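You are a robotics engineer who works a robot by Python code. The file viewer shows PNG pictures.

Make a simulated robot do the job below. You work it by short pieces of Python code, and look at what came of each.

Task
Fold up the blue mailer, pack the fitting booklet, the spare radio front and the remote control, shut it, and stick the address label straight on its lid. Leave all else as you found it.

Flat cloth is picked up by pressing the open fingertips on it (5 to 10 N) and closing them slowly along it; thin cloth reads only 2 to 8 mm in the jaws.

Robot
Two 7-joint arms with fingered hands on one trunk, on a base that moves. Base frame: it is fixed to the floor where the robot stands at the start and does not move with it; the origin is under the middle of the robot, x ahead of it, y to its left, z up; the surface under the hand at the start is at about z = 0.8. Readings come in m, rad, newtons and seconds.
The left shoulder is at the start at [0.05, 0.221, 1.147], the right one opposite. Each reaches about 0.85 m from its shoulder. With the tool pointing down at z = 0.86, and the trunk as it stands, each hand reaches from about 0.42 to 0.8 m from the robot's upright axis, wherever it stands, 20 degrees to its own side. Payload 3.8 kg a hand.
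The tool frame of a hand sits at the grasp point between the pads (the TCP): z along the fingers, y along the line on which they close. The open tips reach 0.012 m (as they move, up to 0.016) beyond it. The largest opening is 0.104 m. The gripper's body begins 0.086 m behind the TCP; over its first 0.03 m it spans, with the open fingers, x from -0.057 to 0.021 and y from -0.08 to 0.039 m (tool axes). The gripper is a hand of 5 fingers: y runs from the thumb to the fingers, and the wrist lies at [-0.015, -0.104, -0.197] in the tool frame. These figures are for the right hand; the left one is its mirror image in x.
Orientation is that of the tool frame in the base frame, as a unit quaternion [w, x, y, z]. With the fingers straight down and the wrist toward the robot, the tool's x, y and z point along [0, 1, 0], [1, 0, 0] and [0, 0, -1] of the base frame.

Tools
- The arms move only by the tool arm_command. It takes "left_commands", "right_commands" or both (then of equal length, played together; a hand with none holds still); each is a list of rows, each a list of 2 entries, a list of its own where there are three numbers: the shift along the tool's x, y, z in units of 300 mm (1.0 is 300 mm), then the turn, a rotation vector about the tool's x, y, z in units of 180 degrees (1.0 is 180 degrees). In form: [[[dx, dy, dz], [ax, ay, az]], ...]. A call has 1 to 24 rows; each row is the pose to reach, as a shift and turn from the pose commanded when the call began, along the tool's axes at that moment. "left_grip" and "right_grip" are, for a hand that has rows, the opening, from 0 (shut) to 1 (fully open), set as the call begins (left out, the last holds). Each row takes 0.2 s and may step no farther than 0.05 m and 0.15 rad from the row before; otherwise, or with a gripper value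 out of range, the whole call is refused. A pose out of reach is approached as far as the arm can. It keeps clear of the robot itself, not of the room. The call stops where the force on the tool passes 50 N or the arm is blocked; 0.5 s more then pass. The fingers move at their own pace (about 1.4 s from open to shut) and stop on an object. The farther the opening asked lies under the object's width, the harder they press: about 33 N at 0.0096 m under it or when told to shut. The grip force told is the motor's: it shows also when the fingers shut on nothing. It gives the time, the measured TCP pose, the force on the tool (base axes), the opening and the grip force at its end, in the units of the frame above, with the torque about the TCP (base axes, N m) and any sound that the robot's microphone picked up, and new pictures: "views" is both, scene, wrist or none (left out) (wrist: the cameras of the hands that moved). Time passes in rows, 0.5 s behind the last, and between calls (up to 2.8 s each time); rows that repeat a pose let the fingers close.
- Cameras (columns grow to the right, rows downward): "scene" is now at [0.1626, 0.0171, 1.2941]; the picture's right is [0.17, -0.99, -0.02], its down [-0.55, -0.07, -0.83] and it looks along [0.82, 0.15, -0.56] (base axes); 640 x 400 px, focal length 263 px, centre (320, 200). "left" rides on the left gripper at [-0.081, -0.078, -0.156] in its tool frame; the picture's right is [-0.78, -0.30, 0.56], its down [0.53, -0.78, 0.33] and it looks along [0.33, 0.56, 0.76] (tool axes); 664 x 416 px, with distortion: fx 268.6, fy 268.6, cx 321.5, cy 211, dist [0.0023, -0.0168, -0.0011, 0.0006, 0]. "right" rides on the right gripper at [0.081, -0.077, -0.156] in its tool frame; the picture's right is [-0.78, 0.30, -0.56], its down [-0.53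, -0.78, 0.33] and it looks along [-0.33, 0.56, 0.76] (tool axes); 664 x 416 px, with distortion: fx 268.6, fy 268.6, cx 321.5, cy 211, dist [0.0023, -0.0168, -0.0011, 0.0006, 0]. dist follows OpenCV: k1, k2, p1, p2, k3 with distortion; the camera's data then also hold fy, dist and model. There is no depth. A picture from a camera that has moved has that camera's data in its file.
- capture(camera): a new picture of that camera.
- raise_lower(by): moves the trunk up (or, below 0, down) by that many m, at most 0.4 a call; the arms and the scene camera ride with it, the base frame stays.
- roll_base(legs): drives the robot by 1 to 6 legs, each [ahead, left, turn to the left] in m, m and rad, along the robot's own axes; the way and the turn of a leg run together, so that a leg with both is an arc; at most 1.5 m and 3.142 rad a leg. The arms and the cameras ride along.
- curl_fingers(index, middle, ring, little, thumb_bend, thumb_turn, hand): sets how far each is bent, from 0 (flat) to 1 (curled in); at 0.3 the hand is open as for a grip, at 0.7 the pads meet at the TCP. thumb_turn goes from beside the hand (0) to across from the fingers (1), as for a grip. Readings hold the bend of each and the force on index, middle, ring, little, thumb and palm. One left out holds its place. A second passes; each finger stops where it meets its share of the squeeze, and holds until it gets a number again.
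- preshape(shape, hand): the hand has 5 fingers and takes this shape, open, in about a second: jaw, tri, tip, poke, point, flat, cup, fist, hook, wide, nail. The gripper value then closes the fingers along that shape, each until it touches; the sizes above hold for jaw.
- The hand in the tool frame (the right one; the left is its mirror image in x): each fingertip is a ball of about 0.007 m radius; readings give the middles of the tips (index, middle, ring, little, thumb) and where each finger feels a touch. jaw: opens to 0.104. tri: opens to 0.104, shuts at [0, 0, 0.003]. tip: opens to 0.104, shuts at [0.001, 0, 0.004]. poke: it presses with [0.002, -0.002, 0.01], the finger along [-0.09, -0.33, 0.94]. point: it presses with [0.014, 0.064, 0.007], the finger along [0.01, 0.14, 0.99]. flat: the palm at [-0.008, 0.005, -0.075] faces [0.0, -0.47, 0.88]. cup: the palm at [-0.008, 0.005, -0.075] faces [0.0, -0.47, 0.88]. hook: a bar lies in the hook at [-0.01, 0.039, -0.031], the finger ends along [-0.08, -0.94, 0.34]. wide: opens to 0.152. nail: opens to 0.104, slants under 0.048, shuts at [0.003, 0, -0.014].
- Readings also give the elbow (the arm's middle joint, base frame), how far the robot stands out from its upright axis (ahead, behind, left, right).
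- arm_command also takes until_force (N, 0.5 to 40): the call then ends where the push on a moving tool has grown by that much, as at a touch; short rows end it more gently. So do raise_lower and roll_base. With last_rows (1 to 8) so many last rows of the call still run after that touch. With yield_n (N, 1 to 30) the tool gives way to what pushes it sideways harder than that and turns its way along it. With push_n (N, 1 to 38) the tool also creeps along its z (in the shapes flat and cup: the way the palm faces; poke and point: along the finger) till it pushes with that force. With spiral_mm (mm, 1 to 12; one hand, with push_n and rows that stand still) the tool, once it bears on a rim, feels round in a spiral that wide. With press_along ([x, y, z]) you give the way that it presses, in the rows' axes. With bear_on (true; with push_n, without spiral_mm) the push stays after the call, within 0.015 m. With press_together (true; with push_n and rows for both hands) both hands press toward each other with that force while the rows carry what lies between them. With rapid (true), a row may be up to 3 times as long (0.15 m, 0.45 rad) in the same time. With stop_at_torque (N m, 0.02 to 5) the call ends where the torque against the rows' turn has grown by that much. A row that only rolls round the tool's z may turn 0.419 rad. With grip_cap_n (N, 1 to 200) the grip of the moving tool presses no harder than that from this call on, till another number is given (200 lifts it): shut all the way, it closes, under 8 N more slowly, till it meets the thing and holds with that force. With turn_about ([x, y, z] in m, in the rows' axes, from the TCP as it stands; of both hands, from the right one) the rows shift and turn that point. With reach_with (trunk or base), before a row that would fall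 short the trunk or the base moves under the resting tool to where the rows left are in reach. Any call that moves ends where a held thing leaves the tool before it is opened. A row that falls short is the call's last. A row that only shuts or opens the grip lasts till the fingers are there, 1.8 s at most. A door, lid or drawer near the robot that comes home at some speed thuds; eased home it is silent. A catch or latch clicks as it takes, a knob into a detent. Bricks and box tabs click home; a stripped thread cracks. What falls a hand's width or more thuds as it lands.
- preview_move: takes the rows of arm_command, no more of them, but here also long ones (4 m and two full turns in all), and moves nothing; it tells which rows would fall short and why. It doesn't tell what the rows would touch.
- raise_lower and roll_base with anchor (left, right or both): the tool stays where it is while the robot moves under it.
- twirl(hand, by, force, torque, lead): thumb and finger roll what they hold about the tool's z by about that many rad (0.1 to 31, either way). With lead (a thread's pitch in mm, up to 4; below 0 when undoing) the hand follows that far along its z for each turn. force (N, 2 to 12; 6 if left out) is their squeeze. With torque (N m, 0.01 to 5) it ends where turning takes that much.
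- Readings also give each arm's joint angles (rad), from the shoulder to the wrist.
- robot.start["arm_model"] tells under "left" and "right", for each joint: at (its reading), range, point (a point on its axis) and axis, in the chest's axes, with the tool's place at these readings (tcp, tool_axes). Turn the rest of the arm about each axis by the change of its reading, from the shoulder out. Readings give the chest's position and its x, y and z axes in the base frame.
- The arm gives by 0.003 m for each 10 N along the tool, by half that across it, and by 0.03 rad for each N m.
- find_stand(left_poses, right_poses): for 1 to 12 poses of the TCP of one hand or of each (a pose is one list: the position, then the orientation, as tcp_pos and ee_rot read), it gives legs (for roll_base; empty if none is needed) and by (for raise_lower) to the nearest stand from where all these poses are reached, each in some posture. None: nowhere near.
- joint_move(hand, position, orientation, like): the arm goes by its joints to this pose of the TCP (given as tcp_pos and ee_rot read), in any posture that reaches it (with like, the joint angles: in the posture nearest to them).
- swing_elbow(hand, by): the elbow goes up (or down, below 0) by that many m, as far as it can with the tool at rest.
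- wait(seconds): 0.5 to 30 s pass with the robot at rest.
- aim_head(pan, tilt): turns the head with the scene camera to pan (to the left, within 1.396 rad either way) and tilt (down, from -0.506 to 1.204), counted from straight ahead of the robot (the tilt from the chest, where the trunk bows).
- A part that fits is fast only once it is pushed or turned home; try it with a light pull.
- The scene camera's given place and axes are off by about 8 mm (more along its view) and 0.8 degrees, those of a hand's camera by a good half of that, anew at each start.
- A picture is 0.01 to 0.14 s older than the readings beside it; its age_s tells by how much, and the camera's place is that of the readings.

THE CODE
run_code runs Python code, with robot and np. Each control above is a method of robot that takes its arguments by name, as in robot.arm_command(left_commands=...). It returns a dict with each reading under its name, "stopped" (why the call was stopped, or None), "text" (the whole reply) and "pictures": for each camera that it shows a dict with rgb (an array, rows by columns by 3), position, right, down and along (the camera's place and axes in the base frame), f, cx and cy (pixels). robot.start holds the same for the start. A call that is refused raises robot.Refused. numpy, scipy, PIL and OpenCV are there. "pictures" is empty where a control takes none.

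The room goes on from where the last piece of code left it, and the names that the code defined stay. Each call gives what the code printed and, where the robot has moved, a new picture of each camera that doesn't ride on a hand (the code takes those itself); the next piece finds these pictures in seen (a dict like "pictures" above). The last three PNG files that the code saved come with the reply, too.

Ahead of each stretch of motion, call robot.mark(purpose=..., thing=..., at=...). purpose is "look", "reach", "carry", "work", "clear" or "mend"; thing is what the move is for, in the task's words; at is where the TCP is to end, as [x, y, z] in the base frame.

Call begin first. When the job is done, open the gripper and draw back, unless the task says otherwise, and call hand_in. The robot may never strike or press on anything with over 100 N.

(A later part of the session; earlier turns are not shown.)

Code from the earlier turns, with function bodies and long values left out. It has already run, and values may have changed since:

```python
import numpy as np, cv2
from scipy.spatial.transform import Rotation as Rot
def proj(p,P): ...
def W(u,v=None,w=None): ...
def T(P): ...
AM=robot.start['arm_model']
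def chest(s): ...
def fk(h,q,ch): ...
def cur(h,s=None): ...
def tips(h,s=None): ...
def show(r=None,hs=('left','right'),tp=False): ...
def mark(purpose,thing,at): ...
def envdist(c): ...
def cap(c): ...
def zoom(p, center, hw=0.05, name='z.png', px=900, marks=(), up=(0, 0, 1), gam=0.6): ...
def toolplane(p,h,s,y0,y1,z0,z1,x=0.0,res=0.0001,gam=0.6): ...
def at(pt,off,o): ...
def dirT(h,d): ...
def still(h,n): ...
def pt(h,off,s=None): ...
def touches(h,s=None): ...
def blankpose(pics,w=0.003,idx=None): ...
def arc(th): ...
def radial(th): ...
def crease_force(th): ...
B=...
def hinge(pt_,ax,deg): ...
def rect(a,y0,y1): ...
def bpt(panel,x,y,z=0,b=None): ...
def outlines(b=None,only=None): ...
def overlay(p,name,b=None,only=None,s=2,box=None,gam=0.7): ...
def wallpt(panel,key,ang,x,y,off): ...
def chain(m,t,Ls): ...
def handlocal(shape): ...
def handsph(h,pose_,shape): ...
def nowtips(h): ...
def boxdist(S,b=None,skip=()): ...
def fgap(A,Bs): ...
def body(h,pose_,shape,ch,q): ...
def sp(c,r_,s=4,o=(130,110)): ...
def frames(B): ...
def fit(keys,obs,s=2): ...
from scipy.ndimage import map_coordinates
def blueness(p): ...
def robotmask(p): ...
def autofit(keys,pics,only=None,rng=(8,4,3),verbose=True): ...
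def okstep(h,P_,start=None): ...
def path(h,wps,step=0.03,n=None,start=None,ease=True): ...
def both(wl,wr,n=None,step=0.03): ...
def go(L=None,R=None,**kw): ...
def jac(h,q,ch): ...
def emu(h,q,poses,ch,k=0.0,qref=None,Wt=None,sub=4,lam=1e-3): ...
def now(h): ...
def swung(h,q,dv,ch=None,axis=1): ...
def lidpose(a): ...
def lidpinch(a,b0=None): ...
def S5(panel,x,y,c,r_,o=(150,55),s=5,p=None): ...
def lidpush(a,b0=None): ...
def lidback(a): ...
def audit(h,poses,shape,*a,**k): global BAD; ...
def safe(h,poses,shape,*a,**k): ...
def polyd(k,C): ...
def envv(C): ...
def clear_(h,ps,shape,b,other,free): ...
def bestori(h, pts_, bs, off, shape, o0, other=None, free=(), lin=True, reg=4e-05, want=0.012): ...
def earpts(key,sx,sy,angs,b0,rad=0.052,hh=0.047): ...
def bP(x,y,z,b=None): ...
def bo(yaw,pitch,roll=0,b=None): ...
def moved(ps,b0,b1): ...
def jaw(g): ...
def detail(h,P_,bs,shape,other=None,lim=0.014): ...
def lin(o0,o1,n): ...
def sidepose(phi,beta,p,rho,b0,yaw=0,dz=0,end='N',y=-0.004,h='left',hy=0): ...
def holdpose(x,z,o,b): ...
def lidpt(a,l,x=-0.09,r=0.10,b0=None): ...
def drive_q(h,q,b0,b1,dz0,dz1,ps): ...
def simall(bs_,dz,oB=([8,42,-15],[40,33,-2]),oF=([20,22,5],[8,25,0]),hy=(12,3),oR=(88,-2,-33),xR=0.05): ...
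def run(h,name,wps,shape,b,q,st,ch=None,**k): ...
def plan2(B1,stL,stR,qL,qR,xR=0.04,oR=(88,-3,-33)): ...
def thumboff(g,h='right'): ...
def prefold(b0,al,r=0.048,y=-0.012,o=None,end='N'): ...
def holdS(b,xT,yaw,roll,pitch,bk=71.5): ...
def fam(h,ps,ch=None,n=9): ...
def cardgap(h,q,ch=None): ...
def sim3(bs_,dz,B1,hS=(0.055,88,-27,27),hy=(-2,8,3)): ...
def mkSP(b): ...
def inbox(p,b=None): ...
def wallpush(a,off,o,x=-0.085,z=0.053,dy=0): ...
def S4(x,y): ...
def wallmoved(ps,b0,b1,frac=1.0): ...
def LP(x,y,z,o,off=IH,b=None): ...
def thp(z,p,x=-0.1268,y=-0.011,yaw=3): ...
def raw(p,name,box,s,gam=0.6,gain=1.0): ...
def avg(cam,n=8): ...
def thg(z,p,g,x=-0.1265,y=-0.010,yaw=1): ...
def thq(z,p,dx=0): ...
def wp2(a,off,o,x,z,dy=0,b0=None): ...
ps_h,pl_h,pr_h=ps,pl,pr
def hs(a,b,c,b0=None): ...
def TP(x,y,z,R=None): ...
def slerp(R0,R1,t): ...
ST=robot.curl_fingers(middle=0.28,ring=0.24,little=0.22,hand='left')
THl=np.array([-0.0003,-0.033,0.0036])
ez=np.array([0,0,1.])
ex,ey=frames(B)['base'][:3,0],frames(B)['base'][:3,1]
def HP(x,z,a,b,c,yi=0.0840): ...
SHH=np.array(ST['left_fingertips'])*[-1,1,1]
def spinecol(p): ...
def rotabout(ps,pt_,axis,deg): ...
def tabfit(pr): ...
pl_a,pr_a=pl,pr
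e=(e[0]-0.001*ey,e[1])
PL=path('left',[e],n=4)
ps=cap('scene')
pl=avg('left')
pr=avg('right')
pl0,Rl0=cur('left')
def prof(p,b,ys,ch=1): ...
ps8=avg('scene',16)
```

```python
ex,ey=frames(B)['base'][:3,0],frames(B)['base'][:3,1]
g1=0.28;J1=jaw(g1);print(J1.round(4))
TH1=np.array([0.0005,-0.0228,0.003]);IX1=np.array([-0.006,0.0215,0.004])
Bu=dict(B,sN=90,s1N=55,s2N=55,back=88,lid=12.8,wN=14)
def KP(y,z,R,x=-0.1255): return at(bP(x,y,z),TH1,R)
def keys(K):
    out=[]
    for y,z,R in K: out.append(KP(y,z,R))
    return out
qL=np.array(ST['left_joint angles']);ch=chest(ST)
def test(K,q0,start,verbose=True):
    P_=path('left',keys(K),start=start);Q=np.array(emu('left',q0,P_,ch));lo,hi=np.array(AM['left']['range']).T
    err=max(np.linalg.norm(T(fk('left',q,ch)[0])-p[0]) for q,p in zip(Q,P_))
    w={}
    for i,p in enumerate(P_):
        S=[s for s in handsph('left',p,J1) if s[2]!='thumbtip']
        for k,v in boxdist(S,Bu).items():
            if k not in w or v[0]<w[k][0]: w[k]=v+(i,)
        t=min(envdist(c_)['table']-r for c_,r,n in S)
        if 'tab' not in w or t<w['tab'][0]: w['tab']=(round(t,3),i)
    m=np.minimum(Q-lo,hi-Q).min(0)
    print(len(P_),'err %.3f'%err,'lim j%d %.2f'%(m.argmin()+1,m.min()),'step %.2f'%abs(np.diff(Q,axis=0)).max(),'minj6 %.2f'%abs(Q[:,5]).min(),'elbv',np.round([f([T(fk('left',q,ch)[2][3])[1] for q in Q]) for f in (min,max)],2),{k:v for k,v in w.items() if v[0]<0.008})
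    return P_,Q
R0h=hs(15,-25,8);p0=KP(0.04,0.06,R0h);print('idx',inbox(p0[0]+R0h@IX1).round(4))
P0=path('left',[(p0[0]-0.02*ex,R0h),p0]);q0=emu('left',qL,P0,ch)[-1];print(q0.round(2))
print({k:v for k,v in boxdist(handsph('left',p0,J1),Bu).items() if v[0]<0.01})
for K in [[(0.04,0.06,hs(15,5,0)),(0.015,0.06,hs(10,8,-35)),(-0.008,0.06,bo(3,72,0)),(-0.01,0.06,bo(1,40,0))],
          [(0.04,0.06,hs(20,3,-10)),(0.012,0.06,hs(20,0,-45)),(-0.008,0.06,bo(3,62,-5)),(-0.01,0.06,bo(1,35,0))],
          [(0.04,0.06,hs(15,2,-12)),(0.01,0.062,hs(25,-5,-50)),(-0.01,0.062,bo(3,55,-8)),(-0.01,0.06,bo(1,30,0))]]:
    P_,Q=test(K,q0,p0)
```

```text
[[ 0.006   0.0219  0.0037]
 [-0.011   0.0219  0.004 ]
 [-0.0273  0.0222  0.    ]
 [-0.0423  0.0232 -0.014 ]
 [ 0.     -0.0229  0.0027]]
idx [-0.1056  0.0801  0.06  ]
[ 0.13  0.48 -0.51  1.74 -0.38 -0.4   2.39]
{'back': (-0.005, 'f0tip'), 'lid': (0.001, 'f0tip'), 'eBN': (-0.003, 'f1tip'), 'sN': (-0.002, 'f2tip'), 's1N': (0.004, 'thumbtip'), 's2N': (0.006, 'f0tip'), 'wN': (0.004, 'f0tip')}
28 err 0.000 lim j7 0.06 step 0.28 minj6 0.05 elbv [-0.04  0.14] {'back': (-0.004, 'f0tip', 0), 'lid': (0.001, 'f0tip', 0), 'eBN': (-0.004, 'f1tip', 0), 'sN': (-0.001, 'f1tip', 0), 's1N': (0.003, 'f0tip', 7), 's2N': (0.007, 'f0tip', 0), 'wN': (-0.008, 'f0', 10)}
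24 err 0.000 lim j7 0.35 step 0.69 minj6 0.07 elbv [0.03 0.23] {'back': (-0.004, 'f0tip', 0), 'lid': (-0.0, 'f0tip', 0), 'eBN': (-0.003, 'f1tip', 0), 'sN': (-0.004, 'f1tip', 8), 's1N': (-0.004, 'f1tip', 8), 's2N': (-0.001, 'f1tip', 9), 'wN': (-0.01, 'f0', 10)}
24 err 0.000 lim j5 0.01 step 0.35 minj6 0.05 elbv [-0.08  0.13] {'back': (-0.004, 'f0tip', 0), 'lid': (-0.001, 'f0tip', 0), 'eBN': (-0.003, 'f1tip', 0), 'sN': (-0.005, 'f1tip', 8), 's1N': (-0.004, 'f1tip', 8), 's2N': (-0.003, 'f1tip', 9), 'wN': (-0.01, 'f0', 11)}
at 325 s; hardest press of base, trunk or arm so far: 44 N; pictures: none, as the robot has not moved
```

```python
R0h=hs(15,-25,8);p0=KP(0.0445,0.06,R0h)
P0=path('left',[(p0[0]-0.02*ex,R0h),p0]);q0=emu('left',qL,P0,ch)[-1]
for K in [[(0.043,0.058,hs(15,4,3)),(0.0,0.055,hs(15,7,-8)),(-0.028,0.057,hs(12,8,-45)),(-0.028,0.06,hs(20,3,-80)),(-0.025,0.06,hs(50,0,-90))],
          [(0.043,0.058,hs(25,4,3)),(0.0,0.055,hs(25,9,-8)),(-0.028,0.06,hs(22,16,-45)),(-0.028,0.062,hs(30,8,-80)),(-0.025,0.06,hs(55,0,-90))],
          [(0.043,0.058,hs(5,3,3)),(0.0,0.055,hs(5,4,-10)),(-0.028,0.06,hs(5,3,-45)),(-0.028,0.06,hs(15,0,-80)),(-0.025,0.06,hs(50,0,-90))],
          [(0.043,0.058,hs(35,4,3)),(0.0,0.055,hs(35,10,-8)),(-0.028,0.064,hs(30,20,-45)),(-0.028,0.064,hs(38,10,-80)),(-0.025,0.06,hs(58,0,-90))]]:
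    P_,Q=test(K,q0,p0);print(Q[::4].round(2))
```

```text
27 err 0.000 lim j2 0.08 step 0.38 minj6 0.18 elbv [-0.07  0.13] {'back': (0.0, 'f0tip', 0), 'lid': (0.003, 'f0tip', 0), 'eBN': (0.0, 'f1tip', 0), 'sN': (-0.0, 'f0tip', 8), 's1N': (-0.0, 'f0tip', 8), 's2N': (0.004, 'f0tip', 9), 'wN': (0.004, 'f0', 6)}
[[ 0.09  0.42 -0.47  1.75 -0.45 -0.43  2.39]
 [-0.04  0.   -0.35  1.73 -1.12 -0.64  2.59]
 [-0.03 -0.01 -0.53  1.6  -1.65 -0.81  2.81]
 [ 0.03  0.11 -0.64  1.52 -1.91 -0.88  2.82]
 [ 0.07  0.25 -0.7   1.56 -2.03 -0.78  2.7 ]
 [ 0.11  0.38 -0.71  1.64 -2.09 -0.57  2.55]
 [-0.11 -0.21 -0.13  1.85 -2.29  0.41  2.11]]
26 err 0.000 lim j2 0.47 step 0.26 minj6 0.46 elbv [0.03 0.22] {'back': (0.0, 'f0tip', 0), 'lid': (0.003, 'f0tip', 0), 'eBN': (0.0, 'f1tip', 0), 'sN': (-0.001, 'f0tip', 8), 's1N': (-0.001, 'f0tip', 8), 's2N': (0.003, 'f0tip', 8), 'wN': (0.003, 'f0', 6)}
[[ 0.11  0.44 -0.49  1.76 -0.42 -0.46  2.38]
 [ 0.06  0.15 -0.47  1.79 -0.83 -0.89  2.41]
 [ 0.07  0.08 -0.67  1.67 -1.3  -1.04  2.48]
 [ 0.12  0.16 -0.79  1.61 -1.54 -1.06  2.41]
 [ 0.15  0.32 -0.83  1.69 -1.54 -0.86  2.21]
 [ 0.21  0.47 -0.83  1.79 -1.34 -0.59  1.88]
 [ 0.55  0.68 -1.04  1.89 -0.39 -0.59  1.23]]
28 err 0.006 lim j7 0.00 step 0.45 minj6 0.26 elbv [-0.06  0.22] {'back': (0.0, 'f0tip', 0), 'lid': (0.003, 'f0tip', 0), 'eBN': (0.0, 'f1tip', 0), 'sN': (0.0, 'f1tip', 11), 's1N': (0.0, 'f1tip', 11), 's2N': (0.005, 'f0tip', 8), 'wN': (0.005, 'f0tip', 6)}
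[[ 0.08  0.4  -0.45  1.74 -0.48 -0.39  2.4 ]
 [-0.11 -0.25 -0.11  1.65 -1.66 -0.27  2.97]
 [ 0.07  0.15 -0.67  1.51 -1.7  -0.91  3.  ]
 [ 0.23  0.3  -0.93  1.44 -1.76 -1.1   3.  ]
 [ 0.29  0.41 -1.    1.46 -1.88 -1.03  2.85]
 [ 0.34  0.53 -1.04  1.54 -1.96 -0.86  2.65]
 [ 0.27  0.59 -0.85  1.81 -1.25 -0.41  1.86]]
27 err 0.000 lim j2 0.54 step 0.18 minj6 0.48 elbv [0.05 0.23] {'back': (0.0, 'f0tip', 0), 'lid': (0.003, 'f0tip', 0), 'eBN': (-0.0, 'f0tip', 8), 'sN': (-0.003, 'f0tip', 9), 's1N': (-0.003, 'f0tip', 9), 's2N': (0.001, 'f0tip', 9), 'wN': (-0.001, 'f0', 7)}
[[ 0.13  0.47 -0.51  1.76 -0.39 -0.48  2.37]
 [ 0.15  0.27 -0.54  1.83 -0.58 -1.01  2.29]
 [ 0.19  0.14 -0.74  1.73 -0.97 -1.25  2.3 ]
 [ 0.23  0.2  -0.89  1.68 -1.21 -1.26  2.22]
 [ 0.28  0.35 -0.97  1.75 -1.21 -1.09  2.04]
 [ 0.36  0.53 -1.02  1.82 -1.07 -0.85  1.8 ]
 [ 0.59  0.69 -1.12  1.9  -0.47 -0.69  1.36]]
at 325 s; hardest press of base, trunk or arm so far: 44 N; pictures: none, as the robot has not moved
```

```python
R0h=hs(21,-24,7);p0=KP(0.0437,0.06,R0h);print('idx',inbox(p0[0]+R0h@IX1).round(4))
KK=[(0.043,0.058,hs(25,9,3)),(0.0,0.056,hs(25,15,-8)),(-0.028,0.06,hs(22,20,-45)),(-0.028,0.062,hs(30,9,-80)),(-0.025,0.06,hs(55,0,-90))]
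P0=path('left',[(p0[0]-0.02*ex,R0h),p0]);q0=emu('left',qL,P0,ch)[-1]
P_,Q=test(KK,q0,p0)
pl0,Rl0=cur('left');pr0,Rr0=cur('right')
Rm=slerp(Rl0,R0h,0.5)
wl=[(pl0+0.016*ez+0.003*ey-0.003*ex,Rl0),at(bP(-0.13,0.034,0.090),THl,Rm),at(bP(-0.163,0.042,0.076),THl,R0h)]
PA=path('left',wl,step=0.022);print(len(PA))
detail('left',PA,[dict(B,sN=80,s1N=50,s2N=55,back=83,wN=14)]*len(PA),SHH,lim=0.008)
```

```text
idx [-0.1061  0.0841  0.0606]
27 err 0.000 lim j2 0.42 step 0.24 minj6 0.58 elbv [0.02 0.22] {'back': (-0.0, 'f0tip', 0), 'lid': (0.003, 'f0tip', 0), 'eBN': (0.001, 'f1tip', 0), 'sN': (0.002, 'f1tip', 0), 's1N': (0.003, 'f0tip', 8), 's2N': (0.007, 'f0tip', 9), 'wN': (0.005, 'f0tip', 6)}
9
0 {'back': (-0.005, 'f0tip'), 'lid': (-0.002, 'f0tip'), 's1N': (0.005, 'thumb'), 's2N': (-0.001, 'thumbtip')}
1 {'back': (-0.002, 'f0tip'), 'lid': (-0.002, 'f0tip'), 's2N': (0.005, 'thumbtip'), 'wN': (0.007, 'f0tip')}
2 {'back': (0.002, 'f0tip'), 'lid': (0.001, 'f0tip'), 's2N': (0.006, 'thumbtip'), 'wN': (0.004, 'f0tip')}
3 {'back': (0.006, 'f0tip'), 'lid': (0.003, 'f0tip'), 's1N': (0.006, 'thumbtip'), 's2N': (0.006, 'thumbtip'), 'wN': (0.003, 'f0tip')}
4 {'lid': (0.007, 'f0tip'), 's1N': (0.006, 'thumbtip'), 's2N': (0.006, 'thumbtip'), 'wN': (0.007, 'f0tip')}
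5 {}
6 {}
7 {}
8 {}
at 325 s; hardest press of base, trunk or arm so far: 44 N; pictures: none, as the robot has not moved
```

```python
w1=rotabout(cur('left'),tips('left')[0],ex,-10);w1=(w1[0]+0.005*ez+0.004*ey-0.003*ex,w1[1])
print(inbox(w1[0]+w1[1]@THl))
wl=[w1,at(bP(-0.14,0.036,0.088),THl,hs(15,-15,28)),at(bP(-0.165,0.042,0.070),THl,hs(20,-22,12))]
PA=path('left',wl,step=0.024);print(len(PA))
detail('left',PA,[dict(B,sN=80,s1N=50,s2N=55,back=83,wN=14)]*len(PA),SHH,lim=0.006)
PR=path('right',[(pr0-0.008*ez-0.001*ey,Rr0)],n=4)
mark('mend','blue mailer: move the thumb to the outer side wall',PA[-1][0])
go(L=PA,R=PR)
show(tp=True)
ps=cap('scene'); pl=avg('left',4); pr=avg('right',4)
B.update(sN=70,s1N=52,s2N=52,back=81,wN=14)
autofit(['u','v','yaw','front','lid'],[ps,pl,pr],only=('base','front','back','lid','tuck','eFF','eBF','wF','sF'),rng=(4,3,2))
print([inbox(p).round(4) for p in tips('left')],inbox(cur('right')[0]))
overlay(pl,'l.png');overlay(pr,'r.png')
```

```text
[-0.09552168  0.0307642   0.08430135]
10
0 {'back': (-0.005, 'f0tip'), 'sN': (0.002, 'thumb'), 's1N': (-0.003, 'thumb'), 's2N': (-0.009, 'thumbtip')}
1 {'back': (-0.003, 'f0tip'), 's1N': (0.004, 'thumb'), 's2N': (-0.002, 'thumbtip')}
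2 {'back': (-0.001, 'f0tip'), 'lid': (0.005, 'f0tip'), 's2N': (0.002, 'thumbtip')}
3 {'back': (0.002, 'f0tip'), 'lid': (0.004, 'f0tip'), 'eBN': (0.002, 'f0tip'), 's1N': (0.003, 'thumbtip'), 's2N': (0.003, 'thumbtip')}
4 {}
5 {}
6 {}
7 {}
8 {}
9 {}
t 327.7 stopped: None []
  left [-0.3427  0.1031  0.0615] [ 91.4 -27.9 -66.8] F [1.  0.8 0. ] gap 0.0498 ff [0.0, 0.0, 0.0, 0.0, 0.0, 0.1] elb [-0.88  0.15  0.15] []
   tips [[-0.324, 0.1301, 0.0598], [-0.3178, 0.1577, 0.0391], [-0.3273, 0.1642, 0.0237], [-0.3543, 0.1682, 0.0159], [-0.354, 0.0721, 0.0665]] bend [0.51, 0.28, 0.24, 0.22, 0.54, 0.99]
  right [-0.1649 -0.0677  0.0468] [ 95.   -7.3 -34.3] F [-2.1  0.8 16.6] gap 0.0 ff [24.9, 4.2, 3.9, 0.1, 32.6, 0.0] elb [-0.45 -0.42  0.24] [('right_touch', [[0.0069, 0.0013, 0.004], [-0.0094, -0.0019, 0.0039], [-0.0268, -0.0055, 0.0011], None, [0.0003, -0.0042, 0.0032]])]
   tips [[-0.1675, -0.0637, 0.0395], [-0.1535, -0.0636, 0.0487], [-0.1412, -0.0671, 0.0617], [-0.1368, -0.0619, 0.081], [-0.1631, -0.0762, 0.0447]] bend [0.7, 0.71, 0.72, 0.72, 0.7, 1.0]
{'u': -0.1948, 'v': 0.0101, 'yaw': -7.0, 'front': 91.0, 'lid': 14.2} n [109, 63, 70] med 0.45
[array([-0.1428,  0.1034,  0.0583]), array([-0.14  ,  0.1316,  0.0376]), array([-0.1502,  0.1369,  0.0222]), array([-0.1775,  0.1375,  0.0144]), array([-0.1656,  0.0422,  0.065 ])] [ 0.03916814 -0.07355137  0.0453    ]
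at 328 s; hardest press of base, trunk or arm so far: 44 N; pictures: scene, l.png, r.png
```

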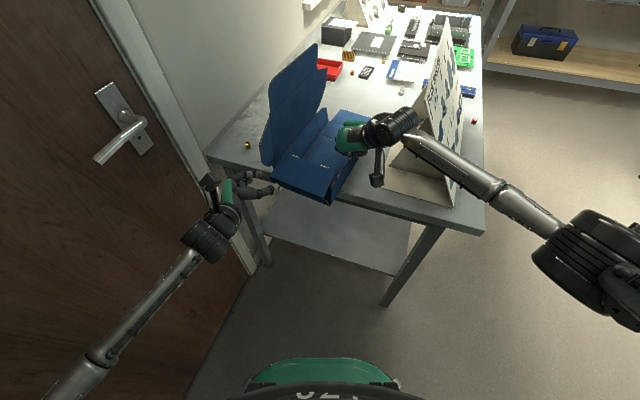

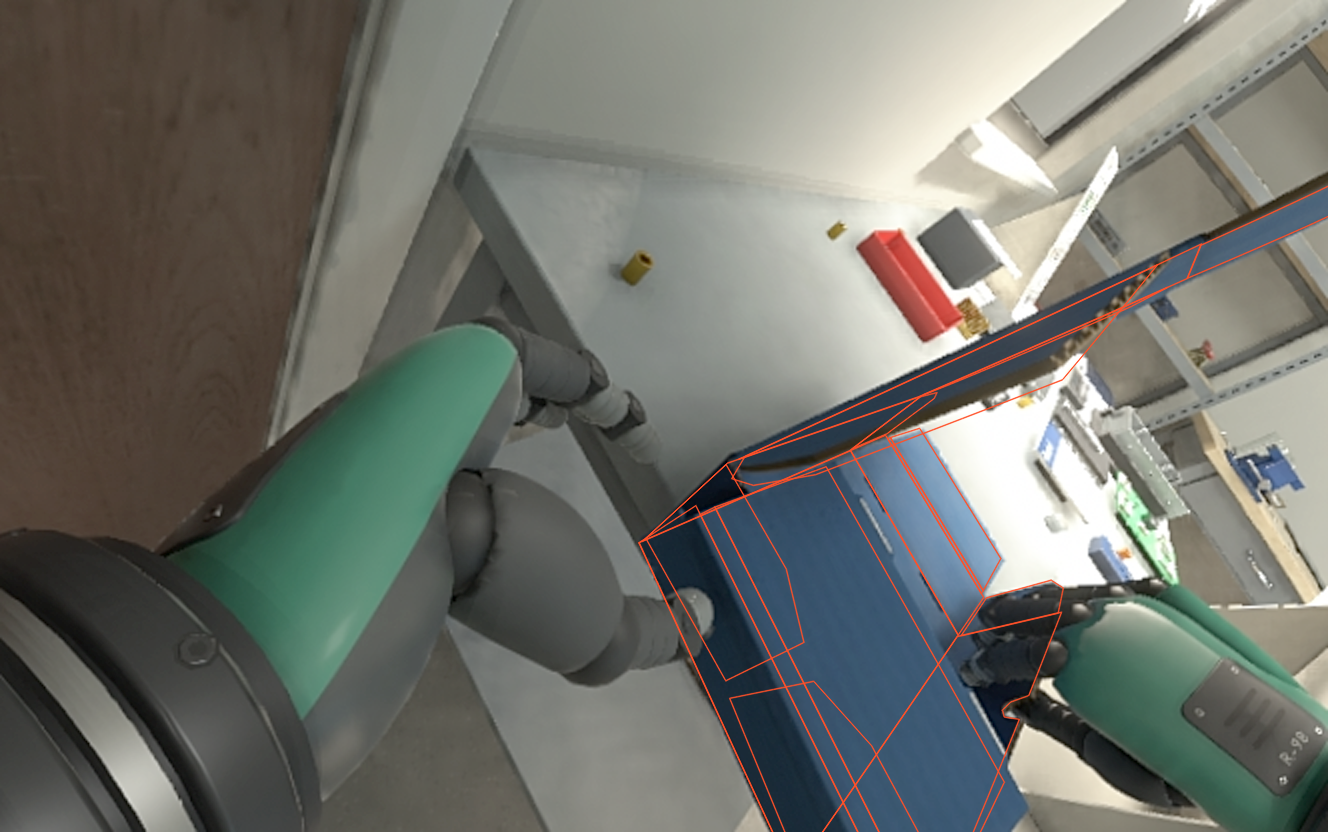

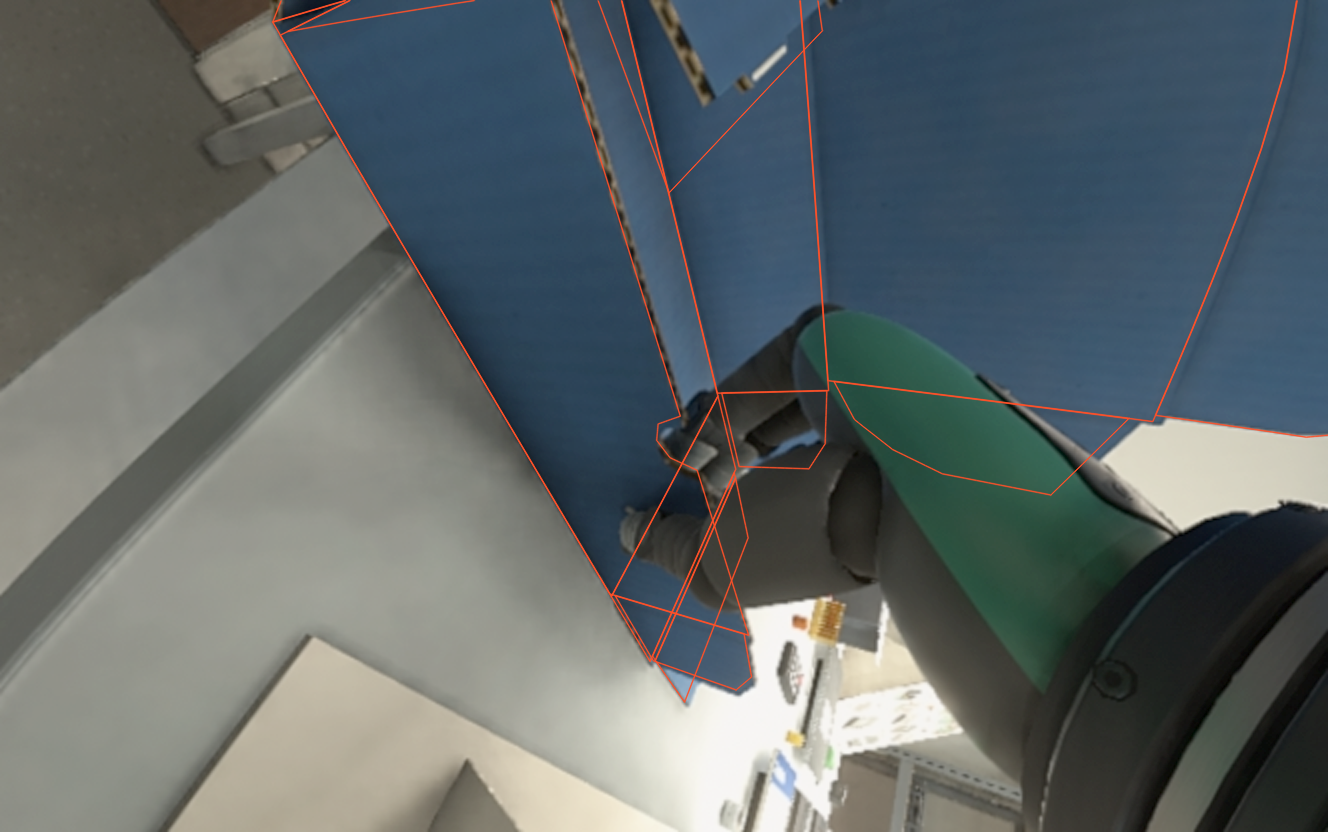

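```python
ex,ey=frames(B)['base'][:3,0],frames(B)['base'][:3,1]
R0h=hs(21,-24,7)
pl0,Rl0=cur('left');pr0,Rr0=cur('right')
PL=path('left',[KP(0.057,0.060,R0h,x=-0.158)],n=3)
PL+=path('left',[KP(0.056,0.059,R0h,x=-0.133),KP(0.046,0.059,R0h,x=-0.129),KP(0.0430,0.059,R0h,x=-0.1265),KP(0.0430,0.059,R0h,x=-0.1225)],n=7,start=PL[-1])
PR=path('right',[(pr0-0.002*ey,Rr0)],n=3)
mark('work','blue mailer: hold side wall and back wall upright',PL[-1][0])
go(L=PL,R=PR,left_grip=g1)
show(tp=True);print(ST['left_fingertips'])
ps=cap('scene'); pl=avg('left',4); pr=avg('right',4)
B.update(sN=90,s1N=52,s2N=52,back=88,wN=12,lid=13)
autofit(['u','v','yaw','front','lid'],[ps,pl,pr],only=('base','front','back','lid','tuck','eFF','eBF','wF','sF'),rng=(4,3,2))
print([inbox(p).round(4) for p in tips('left')],inbox(cur('right')[0]))
overlay(pl,'l.png');overlay(pr,'r.png')
```

```text
t 330.2 stopped: None []
  left [-0.3078  0.0973  0.0609] [ 77.1 -16.8 -68. ] F [-12.3  14.2   4.7] gap 0.0304 ff [0.1, 0.0, 0.1, 0.0, 23.6, 0.0] elb [-0.84  0.15  0.15] [('left_touch', [None, None, None, None, [0.001, -0.0235, 0.0039]])]
   tips [[-0.2923, 0.1133, 0.0622], [-0.2986, 0.1155, 0.0474], [-0.3082, 0.1185, 0.0332], [-0.3217, 0.1279, 0.0232], [-0.3159, 0.079, 0.0616]] bend [0.59, 0.59, 0.59, 0.59, 0.59, 1.0]
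  right [-0.1608 -0.0731  0.0459] [ 95.3  -8.  -34.6] F [ 7.4 -7.3 15.5] gap 0.0 ff [16.9, 9.1, 4.6, 0.1, 37.0, 0.1] elb [-0.45 -0.42  0.24] [('right_touch', [[0.0065, -0.0021, 0.0033], [-0.0048, -0.0019, 0.0029], [-0.027, -0.0036, 0.0012], None, [-0.0009, -0.0049, 0.0032]])]
   tips [[-0.164, -0.0719, 0.0398], [-0.1535, -0.0705, 0.0466], [-0.1378, -0.0712, 0.0603], [-0.1329, -0.0671, 0.0802], [-0.1584, -0.0834, 0.0447]] bend [0.71, 0.71, 0.71, 0.72, 0.7, 1.0]
[[-0.0055, 0.0212, 0.0043], [0.0107, 0.0217, 0.0035], [0.0276, 0.0213, -0.0005], [0.0426, 0.0242, -0.0123], [0.0008, -0.0199, 0.0021]]
{'u': -0.1962, 'v': 0.0094, 'yaw': -2.6, 'front': 87.1, 'lid': 15.2} n [62, 87, 7] med 0.61
[array([-0.1008,  0.0994,  0.0607]), array([-0.1072,  0.1013,  0.0459]), array([-0.1168,  0.1038,  0.0317]), array([-0.1308,  0.1126,  0.0217]), array([-0.1228,  0.064 ,  0.0601])] [ 0.03909705 -0.08085944  0.0444    ]
at 330 s; hardest press of base, trunk or arm so far: 44 N; pictures: scene, l.png, r.png
```

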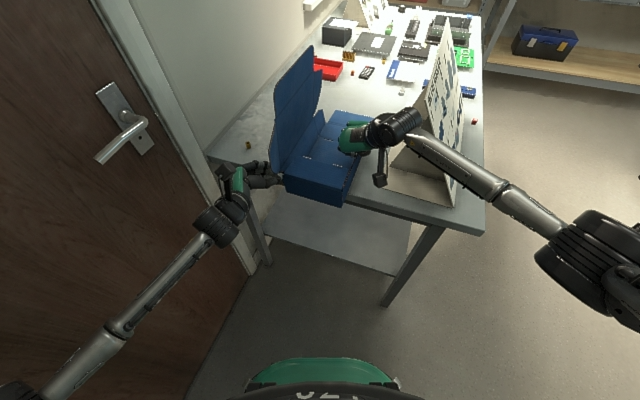

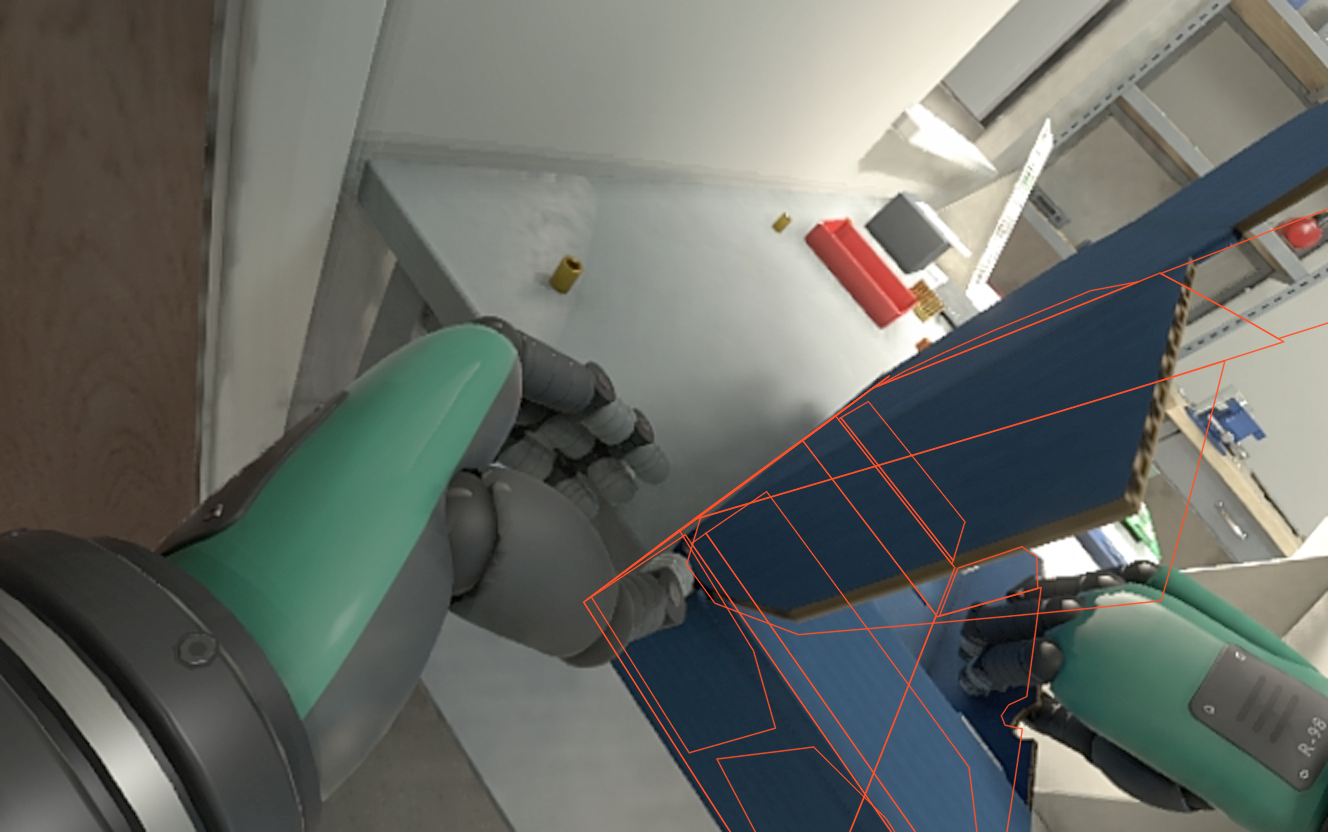

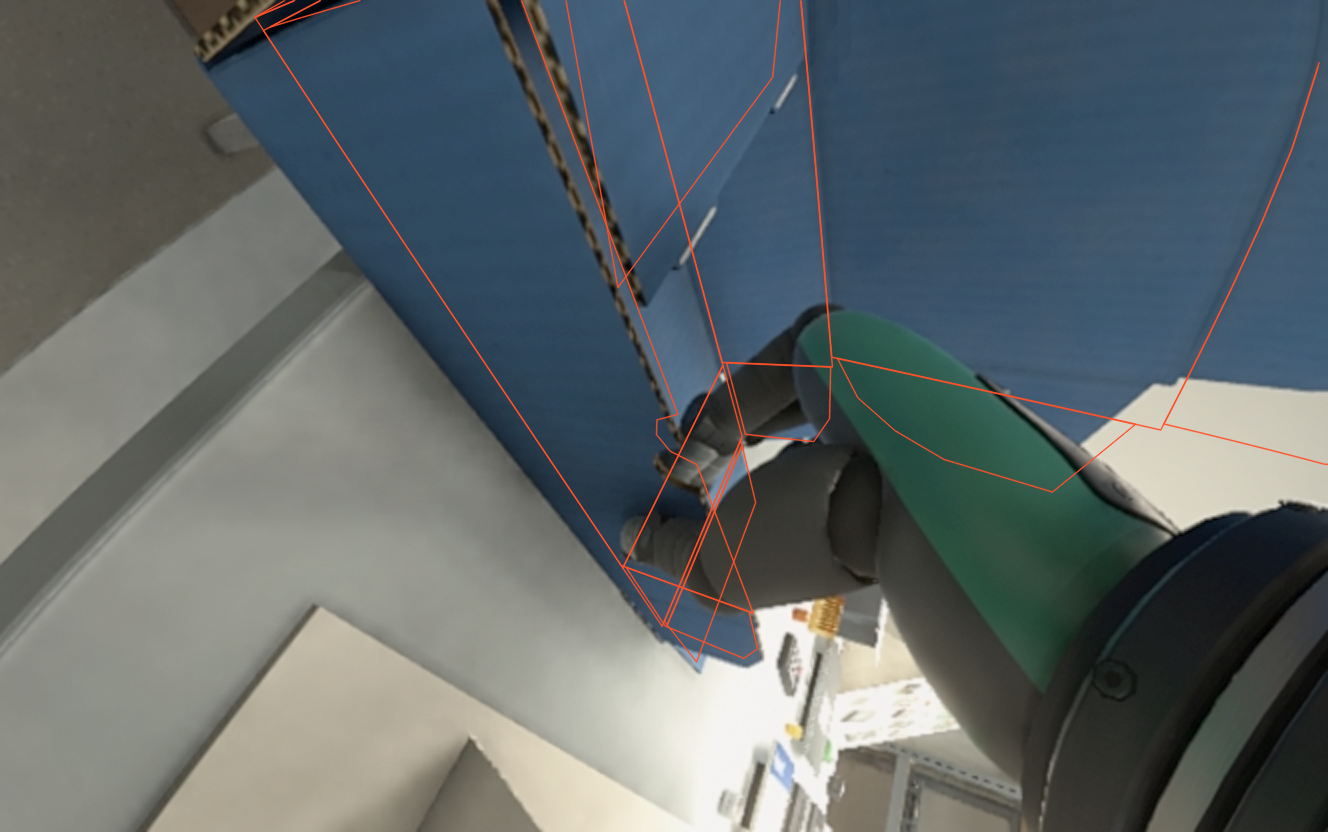

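```python
overlay(ps,'s.png',box=(220,20,420,220),s=5)
obs=[(pr,'base',-0.117,-0.075,207,68),(pr,'sF',0.188,-0.075,660,640),(pr,'eFF',0.185,-0.127,761,660),(pr,'lid',0.1068,0.2885,1178,380),(pl,'wN',-0.168,0.261,1137,503),(pl,'wN',-0.168,0.208,792,618)]
B.update(back=81,lid=13,front=92)
fit(['u','v','yaw','front','lid','wN'],obs)
autofit(['u','v','yaw','front','lid'],[ps,pl,pr],only=('base','front','back','lid','tuck','eFF','eBF','wF','sF'),rng=(8,4,2))
print([inbox(p).round(4) for p in tips('left')],inbox(cur('right')[0]))
overlay(ps,'s.png',box=(220,20,420,220),s=5);overlay(pl,'l.png');overlay(pr,'r.png')
```

```text
{'u': -0.1956, 'v': -0.0021, 'yaw': -0.3208, 'front': 94.0512, 'lid': 11.889, 'wN': 9.9496} [-0.9  0.4  0.5 -2.6 -7.7 -1.8 -7.2  0.9 -2.9  1.1  1.5  0.6]
{'u': -0.1952, 'v': -0.0028, 'yaw': -0.1, 'front': 94.3, 'lid': 11.6} n [112, 80, 54] med 0.73
[array([-0.0973,  0.116 ,  0.0607]), array([-0.1036,  0.1182,  0.0459]), array([-0.1131,  0.1211,  0.0317]), array([-0.1267,  0.1306,  0.0217]), array([-0.1208,  0.0817,  0.0601])] [ 0.0344759  -0.07025873  0.0444    ]
at 330 s; hardest press of base, trunk or arm so far: 44 N; pictures: s.png, l.png, r.png
```

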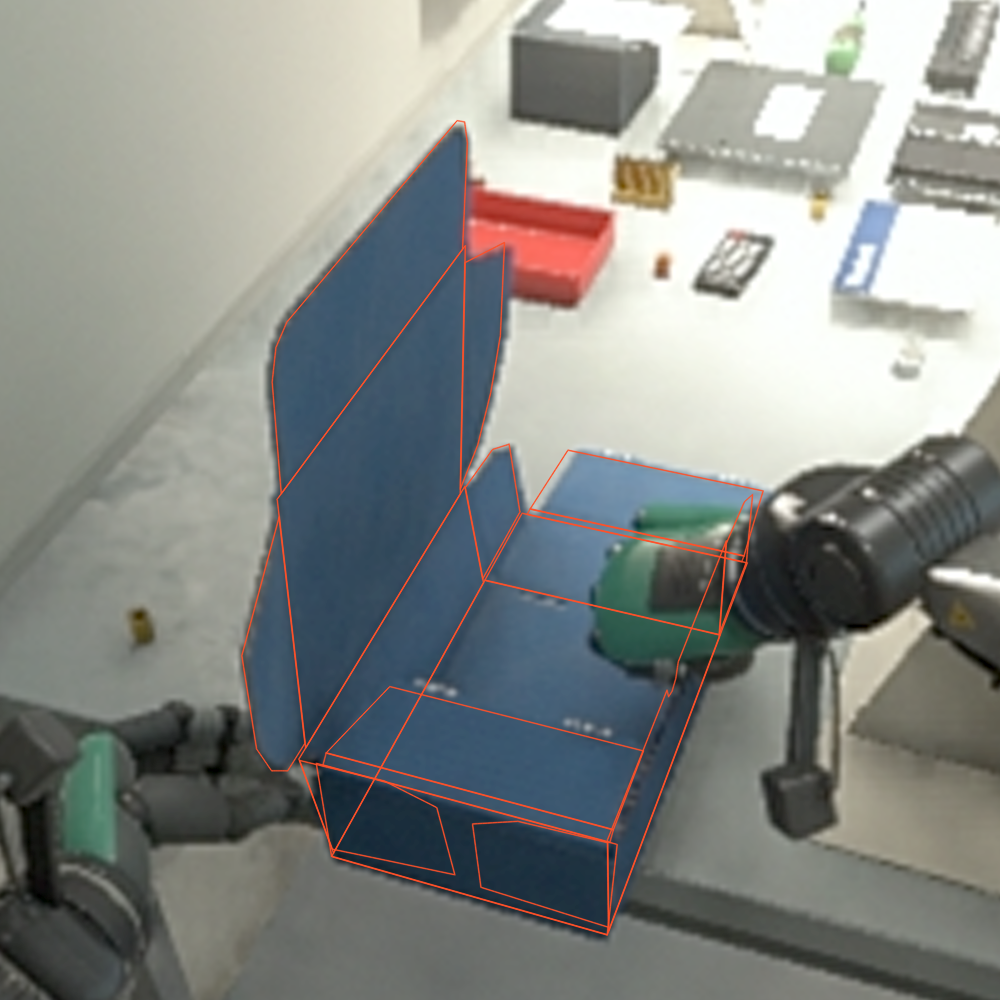

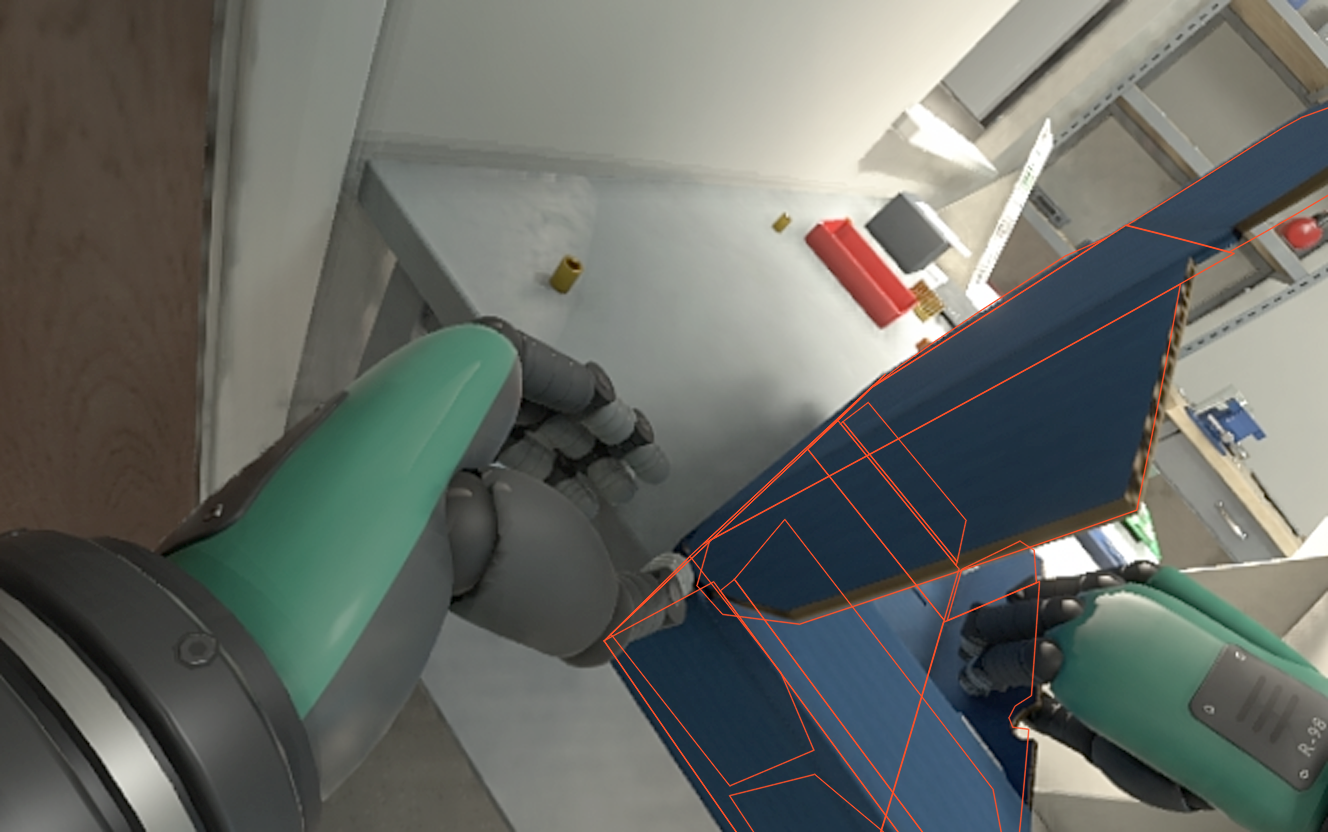

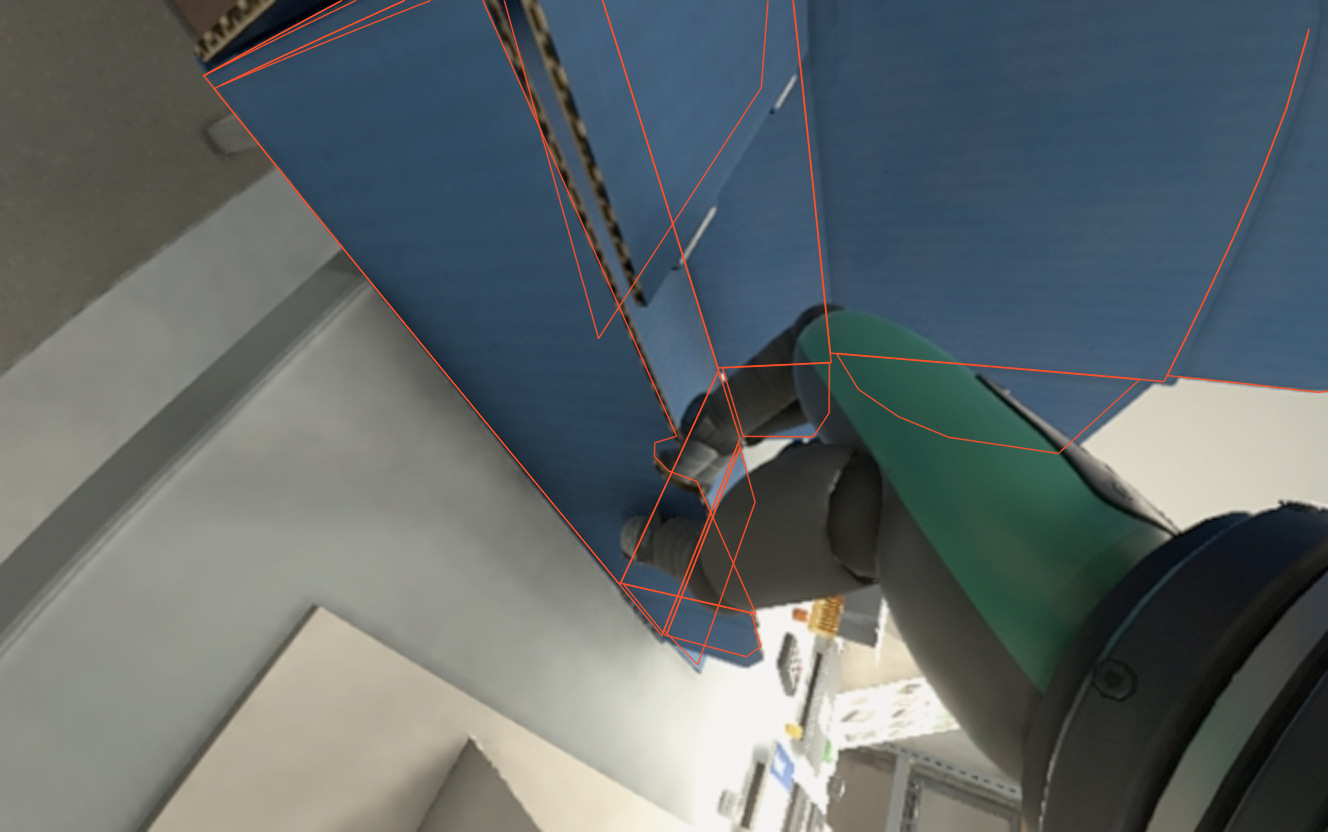

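```python
ex,ey=frames(B)['base'][:3,0],frames(B)['base'][:3,1]
pl0,Rl0=cur('left')
PA=path('left',[(pl0-0.012*ex+0.014*ey,Rl0),(pl0-0.03*ex+0.016*ey,slerp(Rl0,hs(20,-12,5),0.3)),(pl0-0.055*ex-0.005*ey,slerp(Rl0,hs(20,-12,5),0.7))],n=6)
mark('mend','blue mailer: free the thumb',PA[-1][0])
go(L=PA)
show(tp=True)
ps=cap('scene'); pl=avg('left',4); pr=avg('right',4)
B.update(sN=68,yaw=-1.5,v=0.0,u=-0.196)
autofit(['u','v','yaw','front','lid'],[ps,pl,pr],only=('base','front','back','lid','tuck','eFF','eBF','wF','sF'),rng=(8,4,2))
print([inbox(p).round(4) for p in tips('left')],inbox(cur('right')[0]))
overlay(ps,'s.png',box=(200,20,420,240),s=4);overlay(pl,'l.png');overlay(pr,'r.png')
```

```text
t 331.9 stopped: None []
  left [-0.3591  0.0839  0.0594] [ 87.7 -14.4 -69. ] F [0.4 2.5 1. ] gap 0.0281 ff [0.0, 0.0, 0.1, 0.0, 2.2, 0.1] elb [-0.9   0.07  0.13] [('left_touch', [None, None, None, None, [0.006, -0.028, -0.0022]])]
   tips [[-0.3476, 0.103, 0.0612], [-0.3539, 0.1039, 0.0463], [-0.3637, 0.1049, 0.0319], [-0.3788, 0.1112, 0.0217], [-0.3614, 0.0636, 0.06]] bend [0.59, 0.59, 0.59, 0.59, 0.6, 1.0]
  right [-0.1626 -0.0715  0.0472] [ 95.6  -7.7 -34.6] F [ 1.4 -3.8 15.9] gap 0.0 ff [16.0, 10.8, 7.1, 0.0, 36.5, 0.0] elb [-0.45 -0.42  0.24] [('right_touch', [[0.0052, -0.0013, 0.0037], [-0.0077, -0.0017, 0.0042], [-0.0283, -0.0031, 0.0], None, [-0.001, -0.006, 0.0029]])]
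   tips [[-0.1658, -0.0702, 0.0411], [-0.1553, -0.0689, 0.0479], [-0.1396, -0.0686, 0.0621], [-0.1347, -0.0654, 0.0815], [-0.1601, -0.0818, 0.0459]] bend [0.71, 0.71, 0.71, 0.72, 0.69, 1.0]
{'u': -0.2056, 'v': -0.0035, 'yaw': 1.7, 'front': -113.8, 'lid': 12.4} n [92, 67, 27] med 0.77
[array([-0.1388,  0.1105,  0.0597]), array([-0.1451,  0.1117,  0.0448]), array([-0.1548,  0.1129,  0.0304]), array([-0.1697,  0.1197,  0.0202]), array([-0.1538,  0.0716,  0.0585])] [ 0.0410014  -0.06927575  0.0457    ]
at 332 s; hardest press of base, trunk or arm so far: 44 N; pictures: scene, s.png, l.png, r.png
```

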